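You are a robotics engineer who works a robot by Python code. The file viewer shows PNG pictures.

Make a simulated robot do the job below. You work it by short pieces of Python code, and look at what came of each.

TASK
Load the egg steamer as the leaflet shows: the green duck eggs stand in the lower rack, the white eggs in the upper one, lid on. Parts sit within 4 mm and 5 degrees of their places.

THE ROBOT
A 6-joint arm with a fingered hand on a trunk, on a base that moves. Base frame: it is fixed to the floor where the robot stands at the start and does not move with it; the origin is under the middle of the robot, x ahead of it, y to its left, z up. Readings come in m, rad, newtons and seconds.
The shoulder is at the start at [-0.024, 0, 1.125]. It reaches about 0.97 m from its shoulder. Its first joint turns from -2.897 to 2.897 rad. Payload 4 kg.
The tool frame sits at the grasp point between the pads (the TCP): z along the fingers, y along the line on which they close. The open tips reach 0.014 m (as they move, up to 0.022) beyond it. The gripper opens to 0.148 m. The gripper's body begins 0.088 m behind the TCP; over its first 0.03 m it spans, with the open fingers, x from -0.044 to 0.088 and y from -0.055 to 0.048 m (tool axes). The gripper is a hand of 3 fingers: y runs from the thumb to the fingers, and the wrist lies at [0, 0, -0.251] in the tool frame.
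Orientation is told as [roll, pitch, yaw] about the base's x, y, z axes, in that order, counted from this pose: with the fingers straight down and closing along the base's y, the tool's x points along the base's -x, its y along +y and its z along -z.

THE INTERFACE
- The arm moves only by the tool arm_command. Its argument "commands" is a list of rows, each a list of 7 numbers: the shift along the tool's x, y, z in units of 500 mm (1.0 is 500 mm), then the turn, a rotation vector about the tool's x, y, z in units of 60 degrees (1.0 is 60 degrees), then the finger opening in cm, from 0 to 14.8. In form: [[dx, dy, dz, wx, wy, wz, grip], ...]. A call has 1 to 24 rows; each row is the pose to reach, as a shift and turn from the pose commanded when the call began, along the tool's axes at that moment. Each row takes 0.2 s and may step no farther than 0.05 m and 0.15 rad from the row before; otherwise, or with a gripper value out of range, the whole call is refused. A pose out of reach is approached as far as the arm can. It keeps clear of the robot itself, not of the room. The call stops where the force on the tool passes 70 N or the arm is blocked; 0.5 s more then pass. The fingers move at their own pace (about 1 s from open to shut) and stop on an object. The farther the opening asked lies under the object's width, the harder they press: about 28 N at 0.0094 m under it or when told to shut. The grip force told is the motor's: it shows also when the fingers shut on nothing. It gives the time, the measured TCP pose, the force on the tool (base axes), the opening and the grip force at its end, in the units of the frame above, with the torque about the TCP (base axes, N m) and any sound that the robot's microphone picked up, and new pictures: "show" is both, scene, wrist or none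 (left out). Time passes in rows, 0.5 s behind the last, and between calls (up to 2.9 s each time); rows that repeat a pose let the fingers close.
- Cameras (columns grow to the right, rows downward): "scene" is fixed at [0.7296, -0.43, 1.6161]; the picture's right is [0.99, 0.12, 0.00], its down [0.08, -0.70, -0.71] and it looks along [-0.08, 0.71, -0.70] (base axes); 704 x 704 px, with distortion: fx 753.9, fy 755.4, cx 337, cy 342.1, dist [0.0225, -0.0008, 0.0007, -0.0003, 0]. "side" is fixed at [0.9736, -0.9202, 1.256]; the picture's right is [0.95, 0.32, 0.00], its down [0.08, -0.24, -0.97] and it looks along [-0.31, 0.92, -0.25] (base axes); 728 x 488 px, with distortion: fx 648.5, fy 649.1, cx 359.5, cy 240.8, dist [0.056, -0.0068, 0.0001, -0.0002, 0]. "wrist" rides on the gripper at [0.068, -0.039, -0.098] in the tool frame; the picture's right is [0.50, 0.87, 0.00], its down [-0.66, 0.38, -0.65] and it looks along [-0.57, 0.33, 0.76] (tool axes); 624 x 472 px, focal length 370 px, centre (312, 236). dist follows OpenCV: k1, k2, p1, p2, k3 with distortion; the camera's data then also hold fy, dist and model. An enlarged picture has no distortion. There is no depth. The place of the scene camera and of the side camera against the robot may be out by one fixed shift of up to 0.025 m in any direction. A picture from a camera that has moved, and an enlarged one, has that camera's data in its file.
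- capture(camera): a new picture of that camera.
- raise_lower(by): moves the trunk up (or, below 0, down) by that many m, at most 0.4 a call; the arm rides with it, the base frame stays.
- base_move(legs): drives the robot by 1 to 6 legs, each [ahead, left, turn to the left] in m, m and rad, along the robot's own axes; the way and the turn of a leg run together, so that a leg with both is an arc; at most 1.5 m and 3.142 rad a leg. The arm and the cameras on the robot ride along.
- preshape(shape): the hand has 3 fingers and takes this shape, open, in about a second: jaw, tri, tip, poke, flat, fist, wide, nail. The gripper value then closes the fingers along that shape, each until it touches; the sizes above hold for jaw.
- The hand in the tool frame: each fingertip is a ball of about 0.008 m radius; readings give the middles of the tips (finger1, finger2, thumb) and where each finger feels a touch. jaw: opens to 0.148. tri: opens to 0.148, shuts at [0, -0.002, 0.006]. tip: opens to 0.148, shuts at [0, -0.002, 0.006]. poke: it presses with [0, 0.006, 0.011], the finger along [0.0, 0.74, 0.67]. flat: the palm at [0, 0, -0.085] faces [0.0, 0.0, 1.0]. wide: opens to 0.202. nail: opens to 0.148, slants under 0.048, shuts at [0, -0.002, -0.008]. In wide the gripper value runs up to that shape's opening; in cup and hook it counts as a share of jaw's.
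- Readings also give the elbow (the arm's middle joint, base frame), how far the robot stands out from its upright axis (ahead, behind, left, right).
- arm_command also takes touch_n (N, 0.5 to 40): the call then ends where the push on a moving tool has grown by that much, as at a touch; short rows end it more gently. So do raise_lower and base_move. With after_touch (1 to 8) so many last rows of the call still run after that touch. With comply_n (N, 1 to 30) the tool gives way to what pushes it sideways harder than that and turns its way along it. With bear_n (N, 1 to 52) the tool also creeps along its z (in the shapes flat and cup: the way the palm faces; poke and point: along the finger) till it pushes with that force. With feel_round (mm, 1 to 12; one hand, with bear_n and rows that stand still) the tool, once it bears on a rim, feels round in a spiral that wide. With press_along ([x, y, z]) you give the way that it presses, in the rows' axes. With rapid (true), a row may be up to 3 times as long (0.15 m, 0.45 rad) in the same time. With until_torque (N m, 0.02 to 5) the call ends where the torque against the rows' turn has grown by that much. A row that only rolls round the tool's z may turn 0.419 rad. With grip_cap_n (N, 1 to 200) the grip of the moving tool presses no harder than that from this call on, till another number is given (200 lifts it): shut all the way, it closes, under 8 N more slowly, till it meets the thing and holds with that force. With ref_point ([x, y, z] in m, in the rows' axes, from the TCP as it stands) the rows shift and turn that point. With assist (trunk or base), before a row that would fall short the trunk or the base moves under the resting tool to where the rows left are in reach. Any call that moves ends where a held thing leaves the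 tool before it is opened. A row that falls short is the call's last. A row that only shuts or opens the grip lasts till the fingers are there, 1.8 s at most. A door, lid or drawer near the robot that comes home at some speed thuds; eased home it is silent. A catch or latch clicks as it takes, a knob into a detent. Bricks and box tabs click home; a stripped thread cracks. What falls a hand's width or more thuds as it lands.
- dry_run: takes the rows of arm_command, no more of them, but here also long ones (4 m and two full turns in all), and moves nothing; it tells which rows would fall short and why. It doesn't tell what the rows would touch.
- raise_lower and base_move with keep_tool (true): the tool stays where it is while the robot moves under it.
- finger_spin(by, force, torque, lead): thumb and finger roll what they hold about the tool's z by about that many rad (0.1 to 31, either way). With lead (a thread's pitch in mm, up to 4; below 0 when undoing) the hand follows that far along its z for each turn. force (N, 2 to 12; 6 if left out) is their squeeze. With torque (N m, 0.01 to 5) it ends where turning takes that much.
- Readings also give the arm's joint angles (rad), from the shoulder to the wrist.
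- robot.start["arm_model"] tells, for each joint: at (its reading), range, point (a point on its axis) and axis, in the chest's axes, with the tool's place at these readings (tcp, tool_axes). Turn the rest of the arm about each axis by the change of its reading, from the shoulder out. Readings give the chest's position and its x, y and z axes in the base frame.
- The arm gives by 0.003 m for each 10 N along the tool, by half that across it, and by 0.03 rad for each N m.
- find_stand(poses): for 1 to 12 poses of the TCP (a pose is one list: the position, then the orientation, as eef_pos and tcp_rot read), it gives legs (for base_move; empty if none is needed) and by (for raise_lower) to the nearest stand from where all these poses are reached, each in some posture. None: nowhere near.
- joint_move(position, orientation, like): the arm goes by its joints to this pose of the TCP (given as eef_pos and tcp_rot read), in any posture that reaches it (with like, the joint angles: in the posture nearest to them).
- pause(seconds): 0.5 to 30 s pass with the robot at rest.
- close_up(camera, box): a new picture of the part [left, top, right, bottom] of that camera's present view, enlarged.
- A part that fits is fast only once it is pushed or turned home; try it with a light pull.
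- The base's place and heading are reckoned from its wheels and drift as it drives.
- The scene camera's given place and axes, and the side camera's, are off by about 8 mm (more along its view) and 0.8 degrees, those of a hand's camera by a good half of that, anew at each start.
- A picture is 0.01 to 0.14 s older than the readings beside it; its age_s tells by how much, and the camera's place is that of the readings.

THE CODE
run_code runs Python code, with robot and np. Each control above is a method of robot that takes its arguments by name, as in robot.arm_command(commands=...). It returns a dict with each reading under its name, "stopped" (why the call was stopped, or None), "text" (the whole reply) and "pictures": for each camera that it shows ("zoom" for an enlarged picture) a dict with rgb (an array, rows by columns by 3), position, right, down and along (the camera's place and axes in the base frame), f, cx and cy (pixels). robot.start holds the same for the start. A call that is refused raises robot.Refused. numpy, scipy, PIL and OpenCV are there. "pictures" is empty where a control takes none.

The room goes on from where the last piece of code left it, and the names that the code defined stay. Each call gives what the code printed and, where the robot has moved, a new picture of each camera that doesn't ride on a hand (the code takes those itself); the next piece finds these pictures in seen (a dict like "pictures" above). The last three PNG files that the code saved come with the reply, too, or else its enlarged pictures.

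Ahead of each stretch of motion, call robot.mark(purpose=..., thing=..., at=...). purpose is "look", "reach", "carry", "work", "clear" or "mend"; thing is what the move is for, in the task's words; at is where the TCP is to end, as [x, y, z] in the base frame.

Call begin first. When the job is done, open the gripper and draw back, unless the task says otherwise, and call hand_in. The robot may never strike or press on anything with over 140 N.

Request:
begin()

```text
The code runs in /workdir/runs/start0.
t: 0.0
eef_pos: [0.3974, 0.0621, 1.0769]
tcp_rot: [-0.002, 0.0, 0.0]
force: [1.5, 0.3, -0.4]
torque: [-0.01, -0.02, -0.01]
opening: 0.148
gripper_force: 0.0
shape: jaw
fingertips: [[0.0712, 0.0411, 0.0063], [-0.0711, 0.0409, 0.0063], [0.0, -0.0824, 0.006]]
joint angles: [-0.155, 0.079, 0.0, 1.937, -0.024, 0.995, -1.403]
elbow: [0.0934, 0.0099, 1.4845]
trunk travel left (down, up): [-0.275, 0.042]
robot x, y, heading: [0.0003, 0.0026, -0.007]
stands out: [0.48, 0.278, 0.341, 0.26]
chest position: [-0.0542, -0.0006, 1.1295]
chest axes: [[0.9912, 0.0, -0.1322], [0.0, 1.0, 0.0], [0.1322, 0.0, 0.9912]]
at 0 s; pictures: scene, side
```

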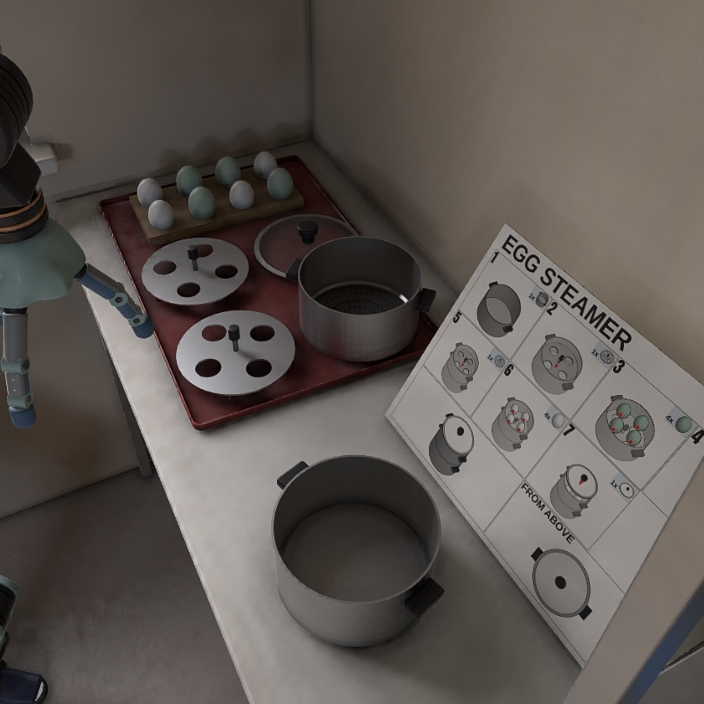

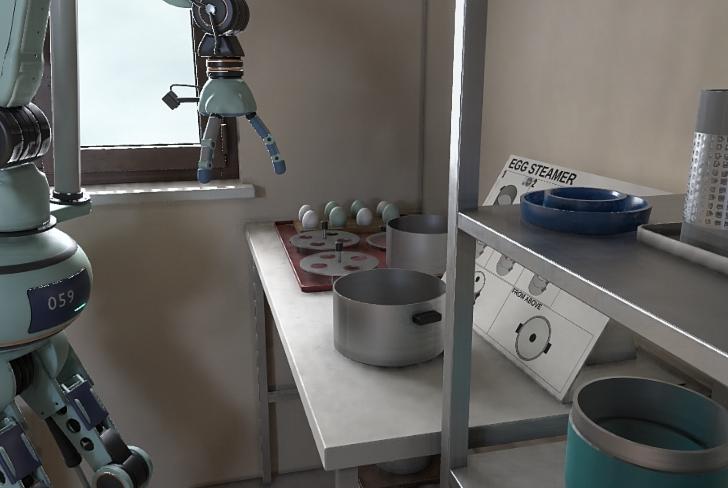

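```python
import json
print({k:(v if k!='pictures' else None) for k,v in robot.start.items() if k!='text'})
r=robot.close_up(camera='scene', box=[380,215,704,539])
print(r['text'])
r=robot.close_up(camera='scene', box=[420,400,704,684])
r=robot.close_up(camera='scene', box=[90,130,450,440])
```

```text
{'stopped': None, 't': 0.0, 'eef_pos': [0.3974, 0.0621, 1.0769], 'tcp_rot': [-0.002, 0.0, 0.0], 'force': [1.5, 0.3, -0.4], 'torque': [-0.01, -0.02, -0.01], 'opening': 0.148, 'gripper_force': 0.0, 'shape': 'jaw', 'fingertips': [[0.0712, 0.0411, 0.0063], [-0.0711, 0.0409, 0.0063], [0.0, -0.0824, 0.006]], 'joint angles': [-0.155, 0.079, 0.0, 1.937, -0.024, 0.995, -1.403], 'elbow': [0.0934, 0.0099, 1.4845], 'trunk travel left (down, up)': [-0.275, 0.042], 'robot x, y, heading': [0.0003, 0.0026, -0.007], 'stands out': [0.48, 0.278, 0.341, 0.26], 'chest position': [-0.0542, -0.0006, 1.1295], 'chest axes': [[0.9912, 0.0, -0.1322], [0.0, 1.0, 0.0], [0.1322, 0.0, 0.9912]], 'pictures': None, 'arm_model': {'at': [-0.15516, 0.07871, 0.0, 1.93749, -0.02443, 0.99414, -1.40359], 'range': [[-2.86234, 2.86234], [-1.46608, 2.05949], [0.0, 0.0], [0.03491, 2.56563], [-2.86234, 2.86234], [-2.00713, 2.00713], [-3.00197, 3.00197]], 'point': [[0.03, 0.0, -0.1675], [0.03, 0.0, 0.0], [0.0387, 0.0014, 0.112], [0.0966, 0.0104, 0.3702], [0.2113, 0.0284, 0.3569], [0.4209, 0.0612, 0.2556], [0.4301, 0.0612, 0.1862]], 'axis': [[0.0, 0.0, -1.0], [-0.1546, 0.988, 0.0], [0.0, 0.0, 0.0], [-0.1546, 0.988, 0.0], [0.8915, 0.1395, -0.431], [-0.1649, 0.9861, -0.0221], [0.1324, 0.0, -0.9912]], 'slides': [False, False, False, False, False, False, False], 'tcp': [0.454, 0.0611, 0.0071], 'tool_axes': [[-0.9912, 0.0001, -0.1324], [0.0001, 1.0, 0.0], [0.1324, 0.0, -0.9912]]}}
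2.18 times; it has an f, cx and cy of its own
at 0 s; pictures: 002_zoom.png, 003_zoom.png, 004_zoom.png
```

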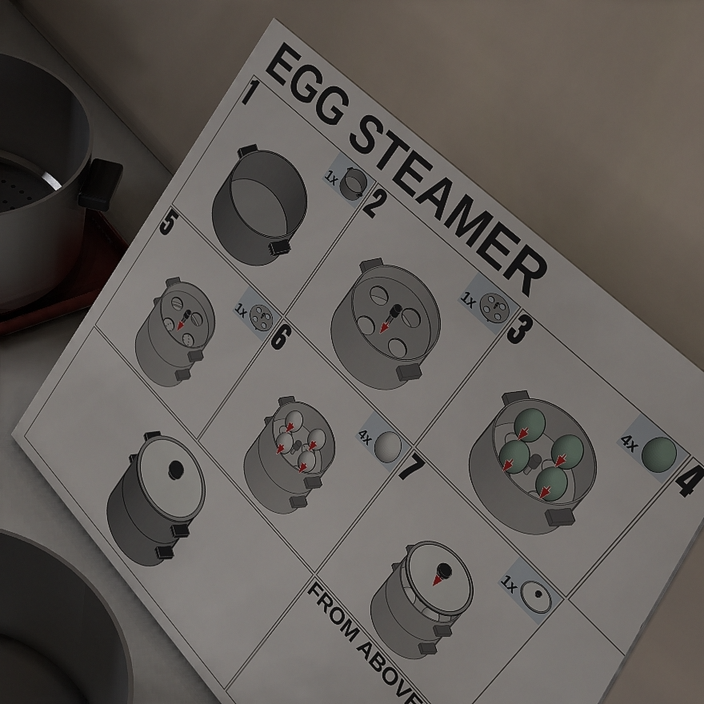

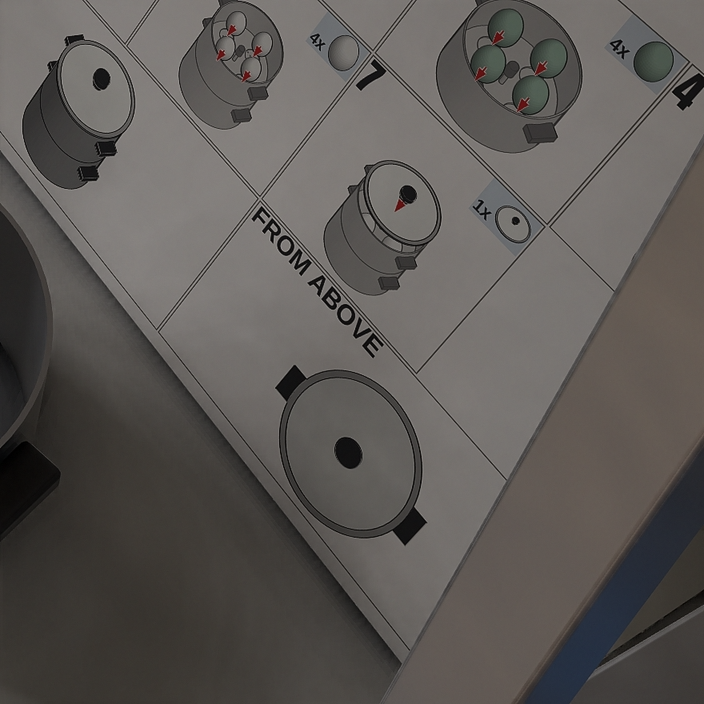

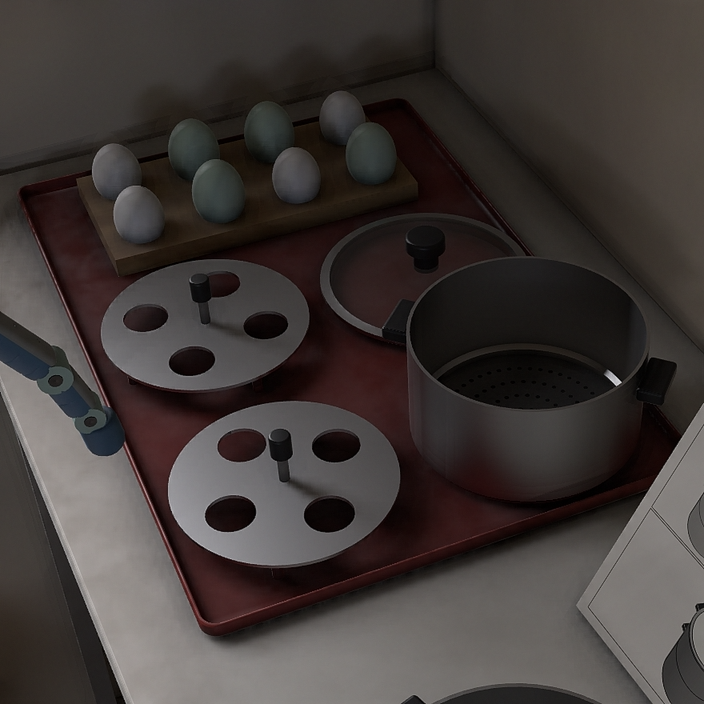

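```python
from PIL import Image
import cv2
def zoom(cam, box, name=None, gain=1.0):
    r=robot.close_up(camera=cam, box=box)
    p=r['pictures']['zoom']
    if name:
        im=np.clip(255*(p['rgb']/255.)**(1/gain),0,255).astype(np.uint8)
        Image.fromarray(im).save(name)
    return p
z1=zoom('scene',[510,300,630,420],'a.png',1.5)
z2=zoom('scene',[575,365,695,485],'b.png',1.5)
z3=zoom('scene',[410,320,550,460],'c.png',1.5)
print({k:v for k,v in z1.items() if k!='rgb'})
print({k:v for k,v in robot.start['pictures']['scene'].items() if k!='rgb'})
print({k:v for k,v in robot.start['pictures']['side'].items() if k!='rgb'})
```

```text
{'position': array([ 0.7296, -0.43  ,  1.6161]), 'right': array([0.9931, 0.1172, 0.    ]), 'down': array([ 0.0823, -0.6971, -0.7123]), 'along': array([-0.0835,  0.7074, -0.7019]), 'f': 4435.8, 'cx': -1015.9, 'cy': 247.2, 'age_s': 0.119}
{'position': array([ 0.7296, -0.43  ,  1.6161]), 'right': array([0.9931, 0.1172, 0.    ]), 'down': array([ 0.0823, -0.6971, -0.7123]), 'along': array([-0.0835,  0.7074, -0.7019]), 'f': 753.9, 'cx': 337.0, 'cy': 342.1, 'fy': 755.4, 'dist': array([ 0.0225, -0.0008,  0.0007, -0.0003,  0.    ]), 'model': 'radial', 'age_s': 0.119}
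{'position': array([ 0.9736, -0.9202,  1.256 ]), 'right': array([0.9482, 0.3177, 0.    ]), 'down': array([ 0.08  , -0.2389, -0.9677]), 'along': array([-0.3075,  0.9176, -0.2519]), 'f': 648.5, 'cx': 359.5, 'cy': 240.8, 'fy': 649.1, 'dist': array([ 0.056 , -0.0068,  0.0001, -0.0002,  0.    ]), 'model': 'radial', 'age_s': 0.102}
at 0 s; pictures: a.png, b.png, c.png
```

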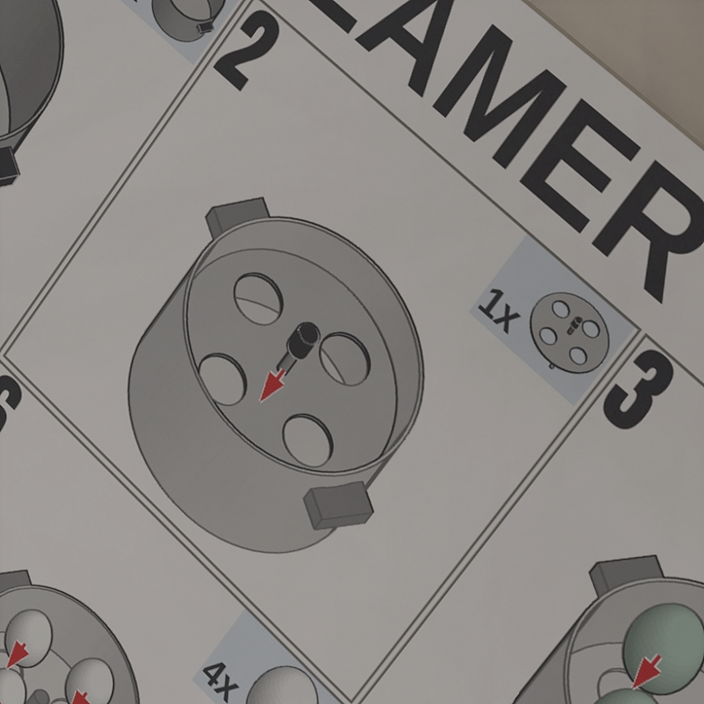

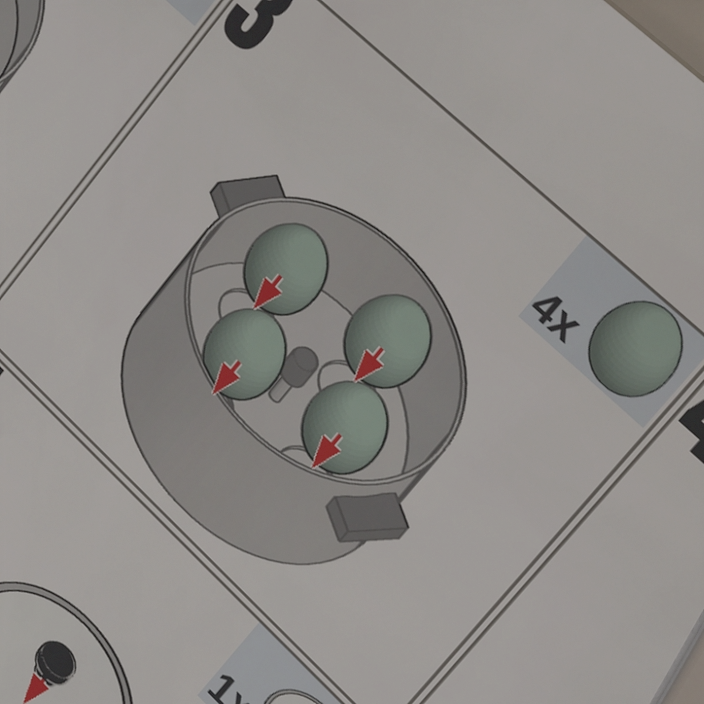

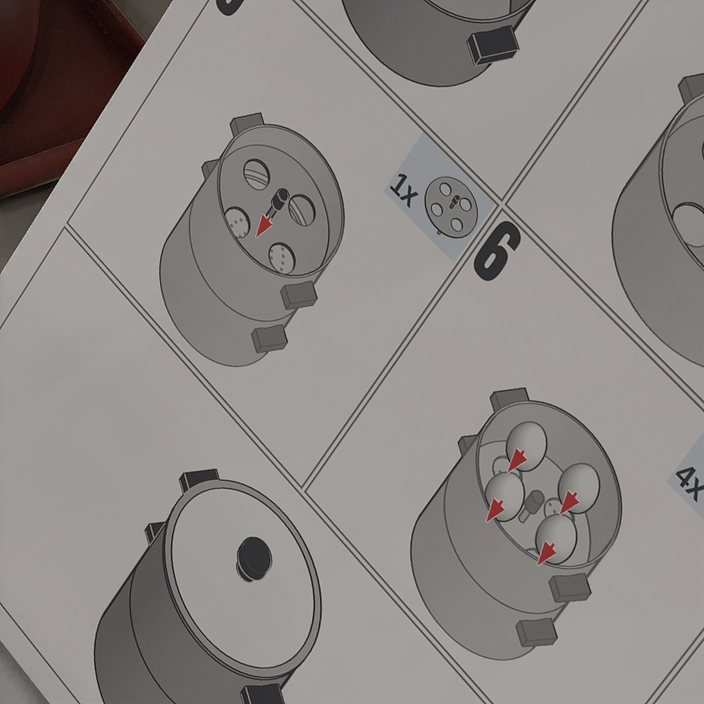

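```python
s1=zoom('side',[270,180,470,380],'a.png',1.3)
s2=zoom('side',[440,140,680,410],'b.png',1.3)
w=robot.capture(camera='wrist')['pictures']['wrist']
Image.fromarray(w['rgb']).save('c.png')
print({k:v for k,v in w.items() if k!='rgb'})
```

```text
{'position': array([0.3279, 0.0212, 1.1732]), 'right': array([-4.983e-01,  8.670e-01, -2.000e-04]), 'down': array([0.6564, 0.3775, 0.6532]), 'along': array([ 0.5664,  0.3254, -0.7572]), 'f': 370.0, 'cx': 312.0, 'cy': 236.0, 'age_s': 0.117}
at 0 s; pictures: a.png, b.png, c.png
```

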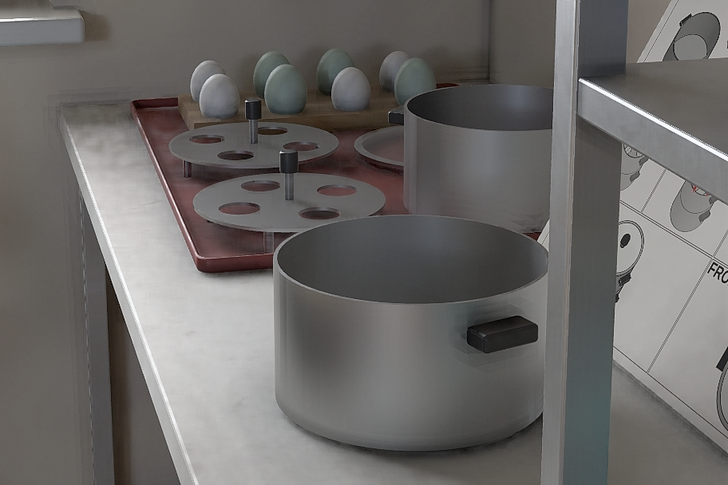

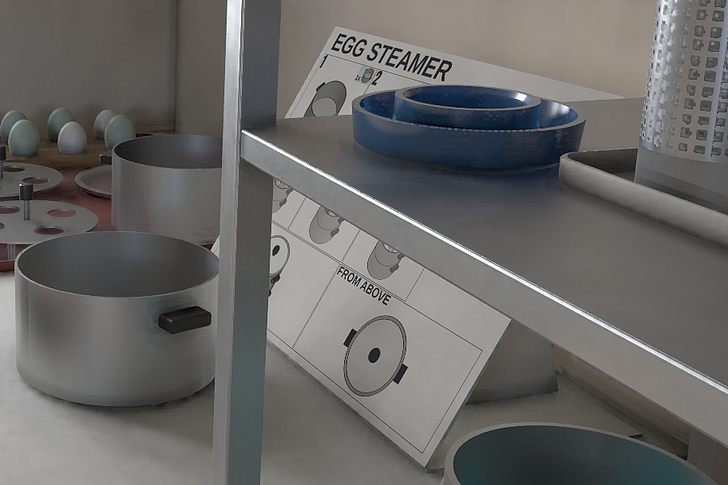

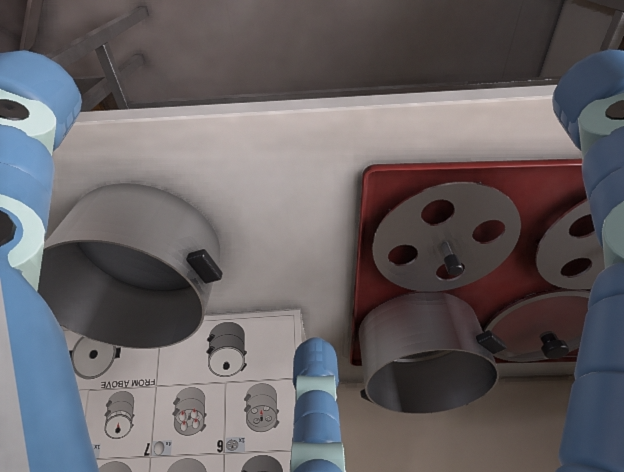

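```python
from scipy.spatial.transform import Rotation as Rot
from scipy.optimize import least_squares
from scipy import ndimage as ndi
def camR(c): 
    R=np.array([c['right'],c['down'],c['along']],float)
    u,s,vt=np.linalg.svd(R); return u@vt
def proj(c,P):
    P=np.atleast_2d(P).astype(float); q=(P-c['position'])@camR(c).T
    x=q[:,0]/q[:,2]; y=q[:,1]/q[:,2]
    if 'dist' in c and c.get('dist') is not None:
        k1,k2,p1,p2,k3=c['dist']; r2=x*x+y*y; d=1+k1*r2+k2*r2*r2+k3*r2**3
        x,y=x*d+2*p1*x*y+p2*(r2+2*x*x), y*d+p1*(r2+2*y*y)+2*p2*x*y
    return np.stack([c['f']*x+c['cx'], c.get('fy',c['f'])*y+c['cy']],1)
def ray(c,uv):
    uv=np.atleast_2d(uv).astype(float)
    x=(uv[:,0]-c['cx'])/c['f']; y=(uv[:,1]-c['cy'])/c.get('fy',c['f'])
    if 'dist' in c and c.get('dist') is not None:
        p=cv2.undistortPoints(np.stack([x,y],1)[:,None,:],np.eye(3),np.array(c['dist']))[:,0]; x,y=p[:,0],p[:,1]
    d=np.stack([x,y,np.ones_like(x)],1)@camR(c)
    return d/np.linalg.norm(d,axis=1,keepdims=True)
def onz(c,uv,z):
    d=ray(c,uv); t=(z-c['position'][2])/d[:,2]; return c['position']+d*t[:,None]
def tri(obs):
    A=np.zeros((3,3));b=np.zeros(3)
    for c,uv in obs:
        d=ray(c,uv)[0]; M=np.eye(3)-np.outer(d,d); A+=M; b+=M@c['position']
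    p=np.linalg.solve(A,b)
    return p,[float(np.linalg.norm(np.cross(p-c['position'],ray(c,uv)[0]))) for c,uv in obs]
np.set_printoptions(precision=4,suppress=True,linewidth=160)
S0=robot.start['pictures']['scene']; D0=robot.start['pictures']['side']; W0=w
print('rack1 knob',tri([(S0,(233,328)),(D0,(339,243)),(W0,(456,268))]))
print('tray corner',tri([(S0,(197,428)),(D0,(304,288)),(W0,(366,167))]))
print('leaflet corner',tri([(S0,(386,417)),(W0,(300,310))]))
Z={}
Z['s_rack1']=zoom('scene',[170,290,305,425],'a.png',1.4)
Z['s_rack2']=zoom('scene',[130,210,260,340],'b.png',1.4)
Z['s_ins']=zoom('scene',[275,215,445,385],'c.png',1.4)
```

```text
rack1 knob (array([0.5049, 0.3031, 0.9016]), [0.006045850251796266, 0.015536114410109117, 0.010784082816568953])
tray corner (array([0.4784, 0.1723, 0.8431]), [0.005047867908154472, 0.016483896595675188, 0.011685390580874075])
leaflet corner (array([0.7185, 0.2256, 0.8309]), [0.0007010296009391008, 0.0007010296009392417])
at 0 s; pictures: a.png, b.png, c.png
```

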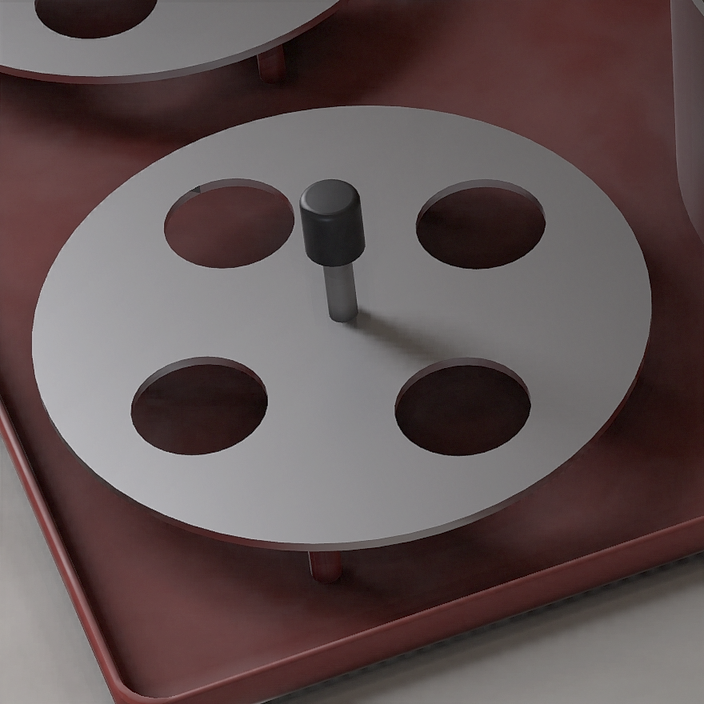

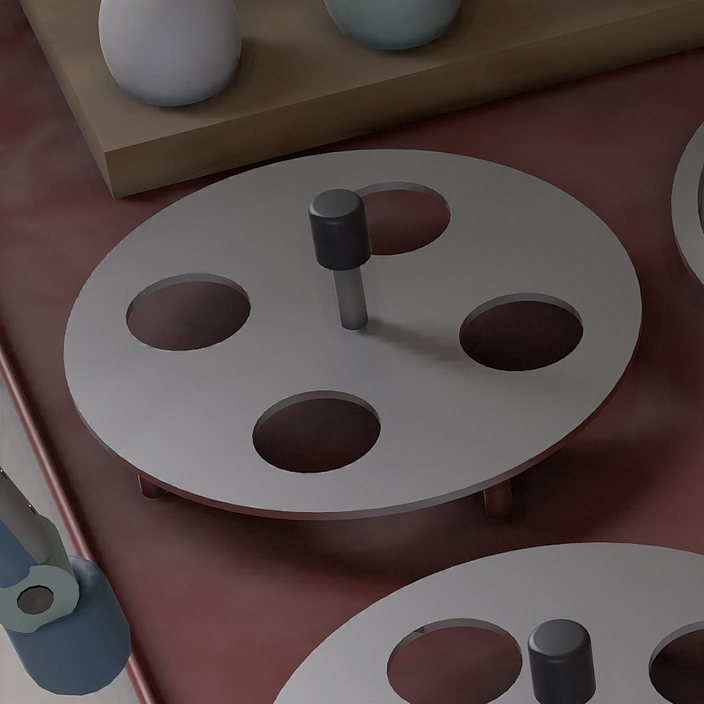

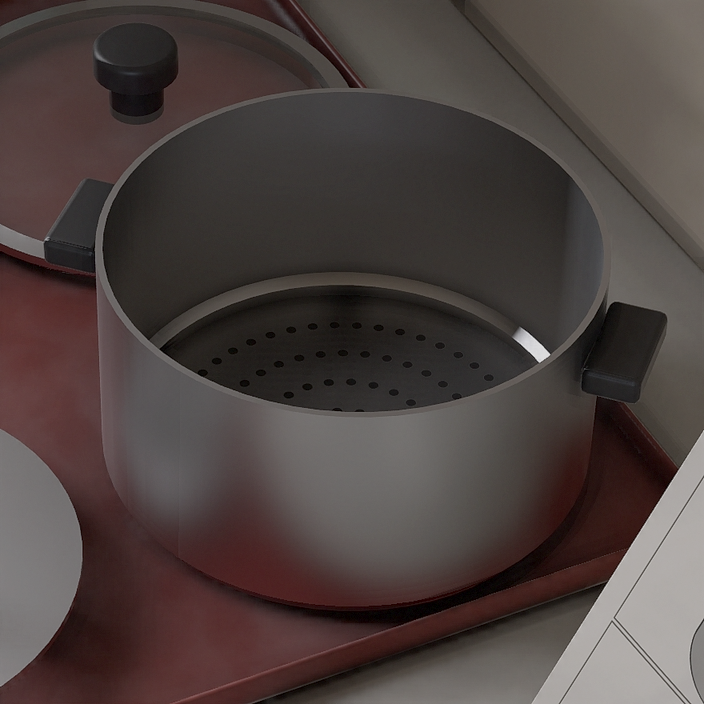

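```python
Z['s_pot']=zoom('scene',[255,445,460,650],'a.png',1.4)
Z['s_egg']=zoom('scene',[125,110,305,290],'b.png',1.5)
Z['s_lid']=zoom('scene',[245,185,370,310],'c.png',1.5)
```

```text
at 0 s; pictures: a.png, b.png, c.png
```

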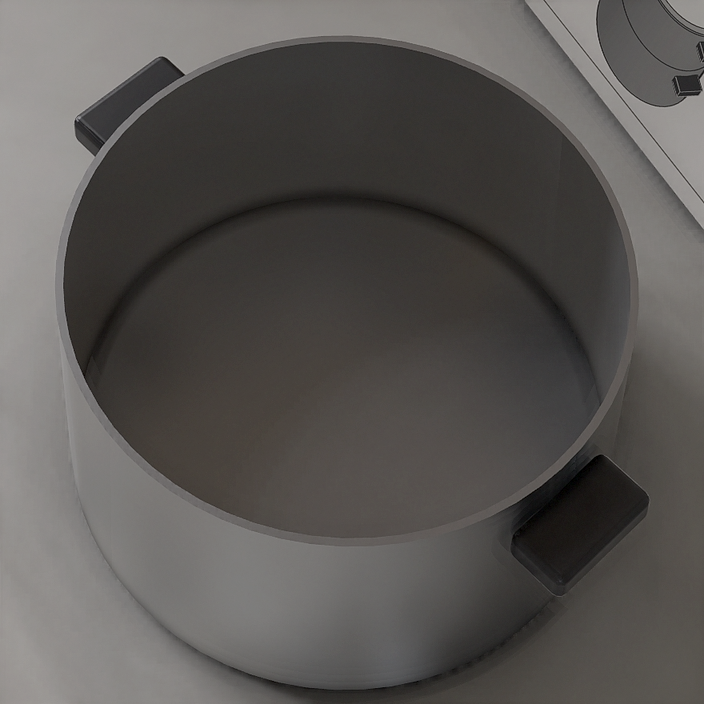

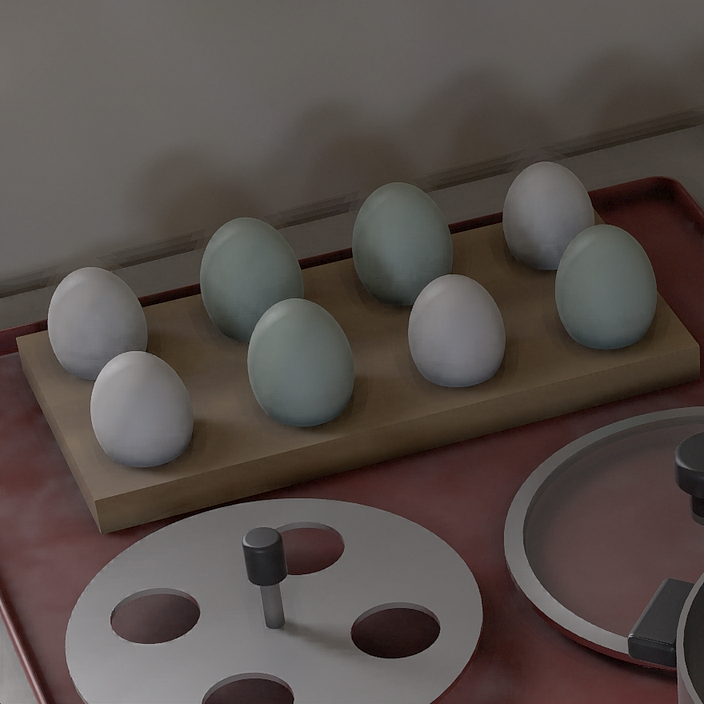

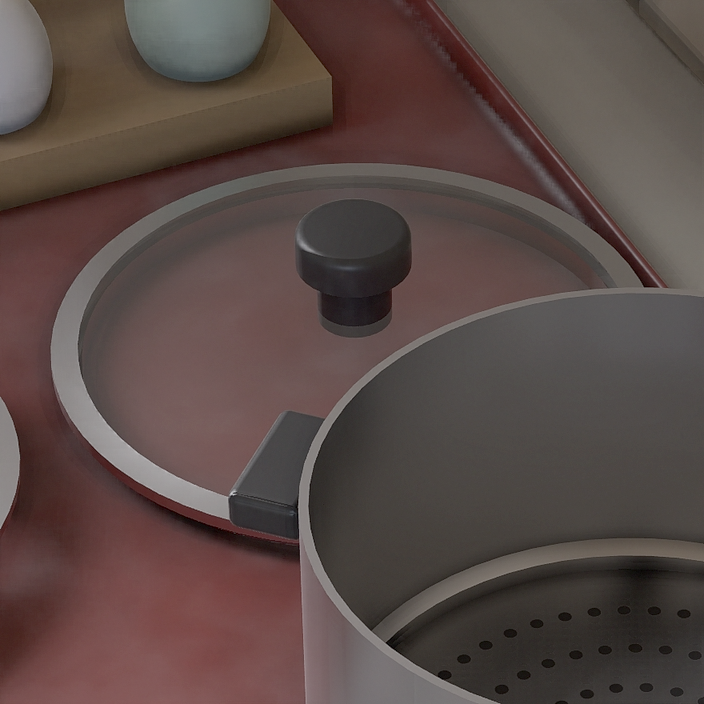

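```python
Z['d_racks']=zoom('side',[280,195,402,290],'a.png',1.3)
Z['d_pot']=zoom('side',[310,255,480,375],'b.png',1.3)
Z['d_ins']=zoom('side',[350,195,472,285],'c.png',1.3)
```

```text
at 0 s; pictures: a.png, b.png, c.png
```

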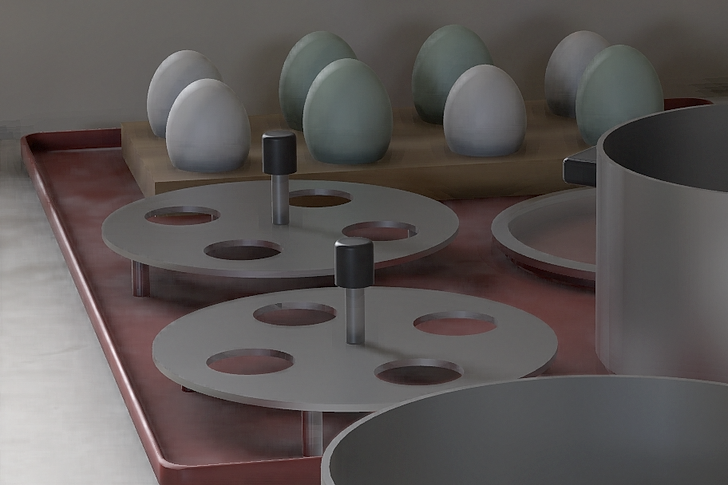

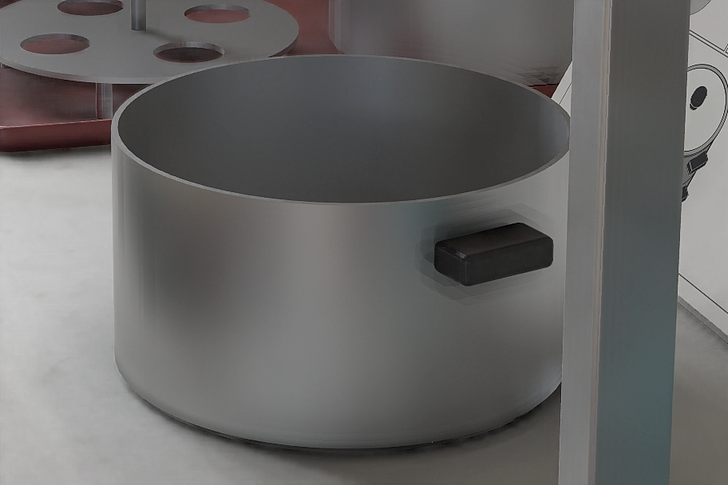

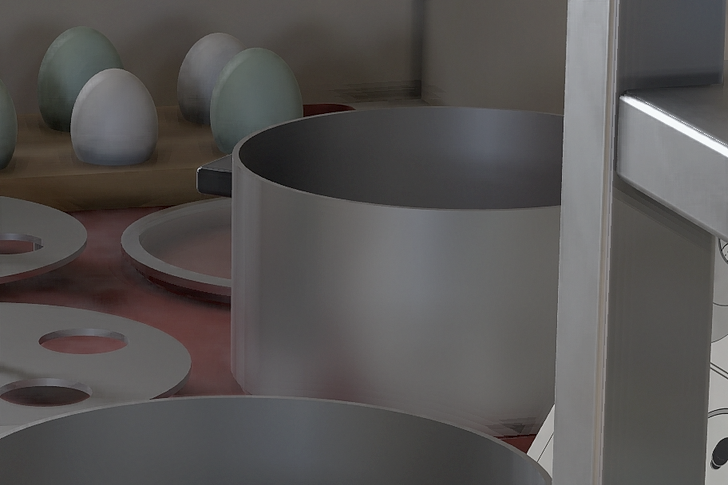

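```python
Z['w_pot']=zoom('wrist',[10,170,250,360],'a.png',1.3)
Z['w_rack']=zoom('wrist',[350,150,570,320],'b.png',1.3)
Z['w_ins']=zoom('wrist',[345,260,590,440],'c.png',1.3)
for k in Z: print(k,Z[k]['rgb'].shape,Z[k]['f'])
```

```text
s_rack1 (704, 704, 3) 3939.0
s_rack2 (704, 704, 3) 4093.5
s_ins (704, 704, 3) 3123.4
s_pot (704, 704, 3) 2591.8
s_egg (704, 704, 3) 2955.2
s_lid (704, 704, 3) 4246.5
d_racks (485, 728, 3) 3320.1
d_pot (485, 728, 3) 2631.8
d_ins (485, 728, 3) 3498.9
w_pot (472, 624, 3) 919.1
w_rack (472, 624, 3) 1027.2
w_ins (472, 624, 3) 942.3
at 0 s; pictures: a.png, b.png, c.png
```

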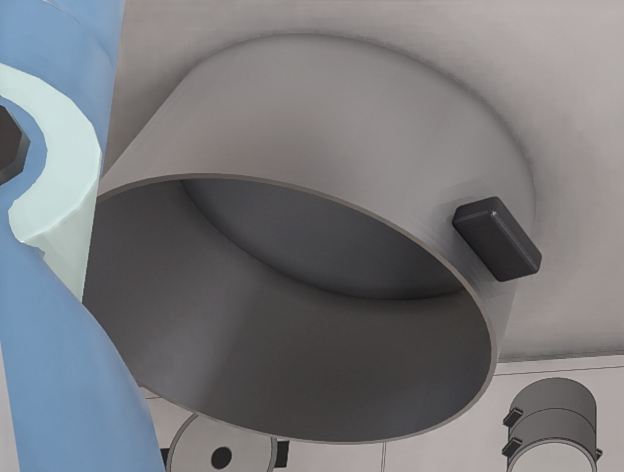

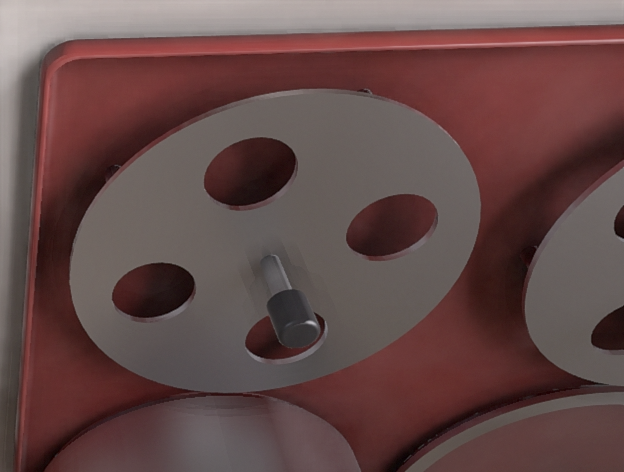

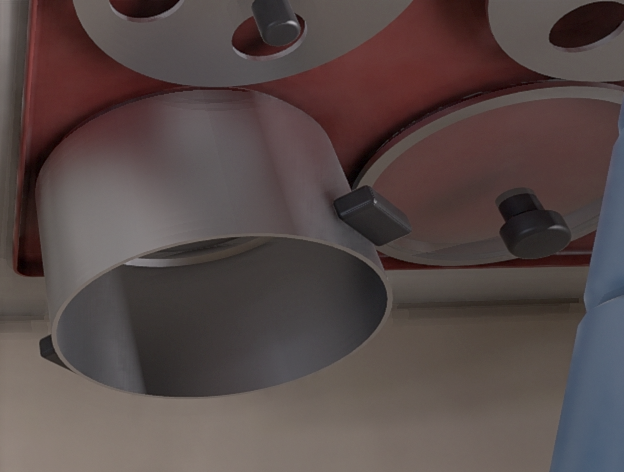

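```python
def toolR(rpy):
    return Rot.from_euler('xyz',rpy).as_matrix()@np.diag([-1.,1,-1])
def tips(r):
    return np.array(r['eef_pos'])+np.array(r['fingertips'])@toolR(r['tcp_rot']).T
def draw(p,pts,name,gain=1.4,col=(255,255,0),rad=2,cam=None):
    im=np.ascontiguousarray(np.clip(255*(p['rgb']/255.)**(1/gain),0,255).astype(np.uint8))
    for u in proj(cam or p,pts):
        if np.all(np.abs(u)<5000): cv2.circle(im,(int(round(u[0]*16)),int(round(u[1]*16))),int(rad*16),col,-1,cv2.LINE_AA,4)
    Image.fromarray(im).save(name)
T0=tips(robot.start); print(T0)
Z['s_hand']=zoom('scene',[0,230,210,440]); draw(Z['s_hand'],T0,'a.png')
Z['d_hand']=zoom('side',[150,60,330,190]); draw(Z['d_hand'],T0,'b.png')
draw(W0,T0,'c.png',1.0)
```

```text
[[ 0.3262  0.1032  1.0705]
 [ 0.4685  0.103   1.0705]
 [ 0.3974 -0.0203  1.0711]]
at 0 s; pictures: a.png, b.png, c.png
```

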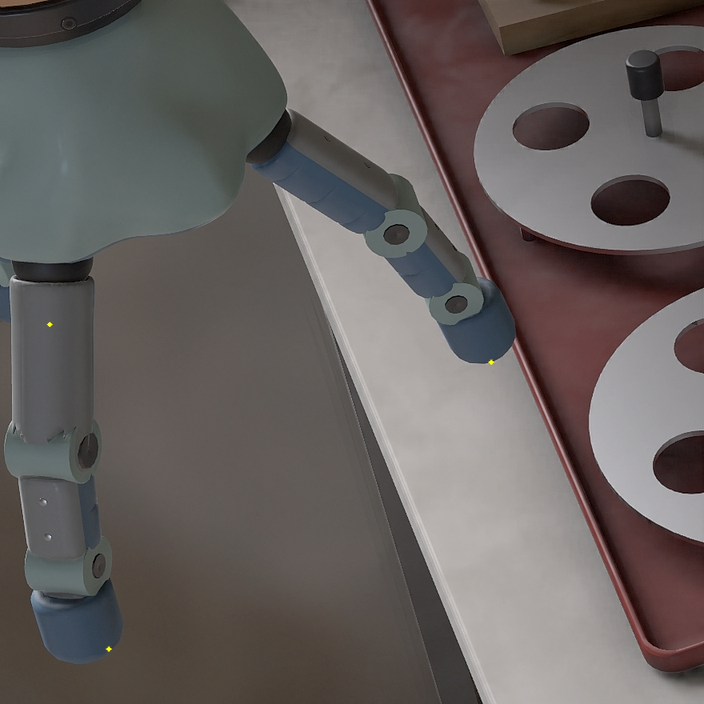

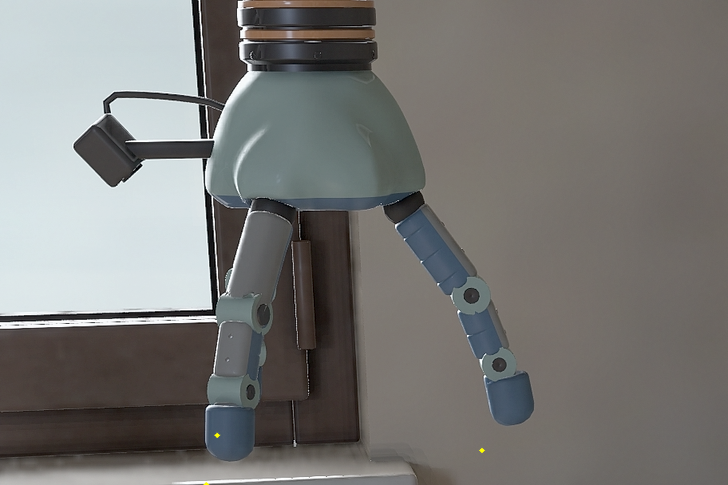

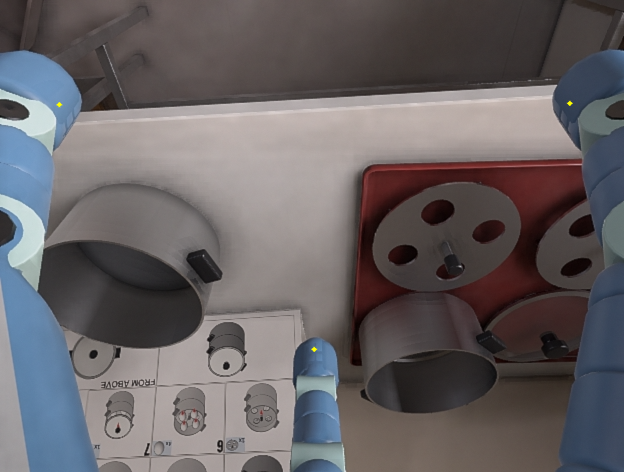

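```python
def corr(c,d):
    c2=dict(c); R=camR(c)@Rot.from_rotvec(d[3:6]).as_matrix().T
    c2['right'],c2['down'],c2['along']=R; c2['position']=np.array(c['position'])+d[:3]; return c2
def circ(C,n=180,a=None):
    a=np.linspace(0,2*np.pi,n,endpoint=False) if a is None else np.asarray(a)
    return np.stack([C[0]+C[3]*np.cos(a),C[1]+C[3]*np.sin(a),np.full(len(a),C[2])],1)
def circ_res(c,uv,C):
    # signed pixel distance of uv from the image of the horizontal circle C
    uv=np.atleast_2d(uv).astype(float)
    f=lambda u:(np.linalg.norm(onz(c,u,C[2])[:,:2]-C[:2],axis=1)-C[3])
    f0=f(uv); gx=f(uv+[.5,0])-f(uv-[.5,0]); gy=f(uv+[0,.5])-f(uv-[0,.5])
    return f0/np.hypot(gx,gy)
cob={
'pot':{'s_pot':[(56,288),(340,36),(638,288),(350,545),(100,151),(186,76)],'d_pot':[(112,127),(340,55),(345,204)],'w_pot':[(200,173),(497,355),(350,444),(98,196)]},
'ins':{'s_ins':[(96,250),(350,88),(611,255),(355,417)],'d_ins':[(232,156),(440,107),(450,210)],'w_ins':[(51,335),(250,235),(392,293),(200,398)]},
'r1':{'s_rack1':[(32,340),(365,105),(652,300),(320,544)],'d_racks':[(153,347),(355,287),(557,340),(350,405)],'w_rack':[(70,270),(320,91),(481,200),(230,391)]},
'r2':{'s_rack2':[(64,355),(380,149),(642,302),(330,512)],'d_racks':[(102,228),(285,181),(459,221),(270,272)]},
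'lid':{'s_lid':[(51,355),(355,163),(640,283),(200,512)],'d_ins':[(121,240)],'w_ins':[(560,86),(450,265)]},
}
pob={'k1':{'s_rack1':(330,197),'d_racks':(354,241),'w_rack':(299,334)},
'k2':{'s_rack2':(336,203),'d_racks':(279,133)},
'kl':{'s_lid':(353,229),'w_ins':(540,241)},
'b1':{'s_rack1':(343,314),'d_racks':(355,341),'w_rack':(271,261)},
}
Cs={'pot':[.70,-.02,.94,.1],'ins':[.69,.33,.95,.09],'r1':[.5,.3,.86,.085],'r2':[.43,.47,.86,.085],'lid':[.6,.52,.85,.09]}
Ps={'k1':[.5,.3,.9],'k2':[.43,.47,.9],'kl':[.6,.52,.88],'b1':[.5,.3,.86]}
tipobs=[('s_hand',(480,335),1),('s_hand',(82,632),2),('d_hand',(512,408),1),('d_hand',(230,443),2)]
def BA(cob,pob,Cs,Ps,D,sig=1.0):
    ck=list(cob);pk=list(pob)
    x0=np.concatenate([D['s'],D['d'],D['w']]+[Cs[k] for k in ck]+[Ps[k] for k in pk])
    def un(x):
        D={'s':x[:6],'d':x[6:12],'w':x[12:18]}
        C={k:x[18+4*i:22+4*i] for i,k in enumerate(ck)}; o=18+4*len(ck)
        P={k:x[o+3*i:o+3+3*i] for i,k in enumerate(pk)}
        return D,C,P
    def f(x):
        D,C,P=un(x); cam={k:corr(Z[k],D[k[0]]) for k in Z}; r=[]
        for k in ck:
            for v,uv in cob[k].items(): r.append(circ_res(cam[v],uv,C[k])/sig/max(1,np.sqrt(len(uv)/12)))
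        for k in pk:
            for v,uv in pob[k].items(): r.append((proj(cam[v],P[k])[0]-uv)/1.5)
        for v,uv,i in tipobs: r.append((proj(cam[v],T0[i])[0]-uv)/12)
        r+= [D['w'][:3]/.003,D['w'][3:]/.006,D['s'][3:]/.01,D['d'][3:]/.01,(D['s'][:3]-D['d'][:3])/.01,(D['s'][:3]+D['d'][:3])/2/.016]
        return np.concatenate(r)
    s=least_squares(f,x0,loss='soft_l1',x_scale=0.01)
    print('cost',s.cost,len(s.fun))
    return un(s.x)
D={k:np.zeros(6) for k in 'sdw'}
D,Cs,Ps=BA(cob,pob,Cs,Ps,D)
for d in (D,Cs,Ps):
    for k in d: print(k,d[k])
```

```text
cost 8.697909311439519 97
s [-0.005   0.     -0.0068 -0.0001 -0.0082 -0.0044]
d [-0.0044 -0.0058 -0.0087 -0.0061 -0.0013  0.0064]
w [ 0.0038  0.0004 -0.0035  0.006   0.001   0.0007]
pot [0.7015 0.0004 0.9181 0.0886]
ins [0.6691 0.4031 0.9232 0.0885]
r1 [0.504  0.3012 0.8508 0.0834]
r2 [0.4038 0.4692 0.8508 0.0833]
lid [0.569  0.5687 0.8382 0.0901]
k1 [0.5042 0.3006 0.8942]
k2 [0.404  0.468  0.8949]
kl [0.5687 0.5713 0.8763]
b1 [0.5039 0.3007 0.8513]
at 0 s; pictures: none, as the robot has not moved
```

```python
def edges(p,cam,C,rng=3,n=120,a=None,pol=0,thr=1.5,sm=0.7):
    im=ndi.gaussian_filter(p['rgb'].astype(float),(sm,sm,0))
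    a=np.linspace(0,2*np.pi,n,endpoint=False) if a is None else np.asarray(a)
    u=proj(cam,circ(C,a=a)); t=proj(cam,circ(C,a=a+1e-3))-u; t/=np.linalg.norm(t,axis=1,keepdims=True)
    nn=np.stack([t[:,1],-t[:,0]],1)
    uo=proj(cam,circ([C[0],C[1],C[2],C[3]+1e-4],a=a))-u
    nn*=np.sign((nn*uo).sum(1))[:,None]
    s=np.arange(-rng-.5,rng+.51,.25); out=[]
    H,W=im.shape[:2]
    for ui,ni,ti in zip(u,nn,t):
        if not(8<ui[0]<W-8 and 8<ui[1]<H-8): continue
        pr=0
        for k in (-1.5,0,1.5):
            q=ui+s[:,None]*ni+k*ti
            pr=pr+np.stack([ndi.map_coordinates(im[:,:,c],[q[:,1],q[:,0]],order=1) for c in range(3)],1)/3
        g=(pr[4:]-pr[:-4]); ss=s[2:-2]
        m=np.linalg.norm(g,axis=1)/1.73 if pol==0 else pol*g.mean(1)
        j=np.argmax(m)
        if m[j]<thr or j==0 or j==len(m)-1: continue
        lo=max(0,j-3);hi=min(len(m),j+4); wv=np.clip(m[lo:hi]-.6*m[j],0,None)
        out.append(ui+ni*(ss[lo:hi]@wv/wv.sum()))
    return np.array(out).reshape(-1,2)
def CAM(k): return corr(Z[k],D[k[0]])
for it in range(2):
    cob2={k:{v:edges(Z[v],CAM(v),Cs[k],rng=2.5 if it==0 else 2) for v in cob[k]} for k in cob}
    D,Cs,Ps=BA(cob2,pob,Cs,Ps,D,sig=0.4)
for d in (D,Cs,Ps):
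    for k in d: print(k,d[k])
for k in cob2:
    for v in cob2[k]:
        e=circ_res(CAM(v),cob2[k][v],Cs[k]); print(k,v,len(e),np.median(e).round(2),np.median(abs(e)).round(2))
allp=np.concatenate([circ(Cs[k],90) for k in Cs]+[np.array(list(Ps.values()))])
draw(Z['d_racks'],allp,'a.png',cam=CAM('d_racks'),rad=1); draw(Z['s_ins'],allp,'b.png',cam=CAM('s_ins'),rad=1); draw(Z['w_ins'],allp,'c.png',cam=CAM('w_ins'),rad=1)
```

```text
cost 215.08451064198346 1369
cost 121.70967809726493 1351
s [-0.0034 -0.0017 -0.007   0.0016 -0.0069 -0.004 ]
d [-0.004  -0.0042 -0.011  -0.0054  0.0016  0.0062]
w [ 0.0022  0.0002 -0.0032  0.0062 -0.0018  0.0005]
pot [0.7018 0.0001 0.9184 0.0889]
ins [0.6691 0.4041 0.9232 0.0889]
r1 [0.504  0.3011 0.8518 0.0834]
r2 [0.4036 0.469  0.8524 0.0834]
lid [0.5688 0.5706 0.8385 0.0905]
k1 [0.5041 0.3014 0.8942]
k2 [0.4038 0.469  0.8954]
kl [0.5686 0.5726 0.8766]
b1 [0.5038 0.3014 0.8514]
pot s_pot 118 0.08 0.11
pot d_pot 82 -0.59 0.79
pot w_pot 89 0.09 0.32
ins s_ins 105 0.16 0.16
ins d_ins 69 -0.29 0.65
ins w_ins 82 -0.38 0.46
r1 s_rack1 120 -0.05 0.11
r1 d_racks 110 0.19 0.27
r1 w_rack 107 0.04 0.23
r2 s_rack2 120 -0.02 0.1
r2 d_racks 110 0.26 0.27
lid s_lid 78 -0.08 0.12
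lid d_ins 46 0.11 0.23
lid w_ins 69 0.36 0.37
at 0 s; pictures: a.png, b.png, c.png
```

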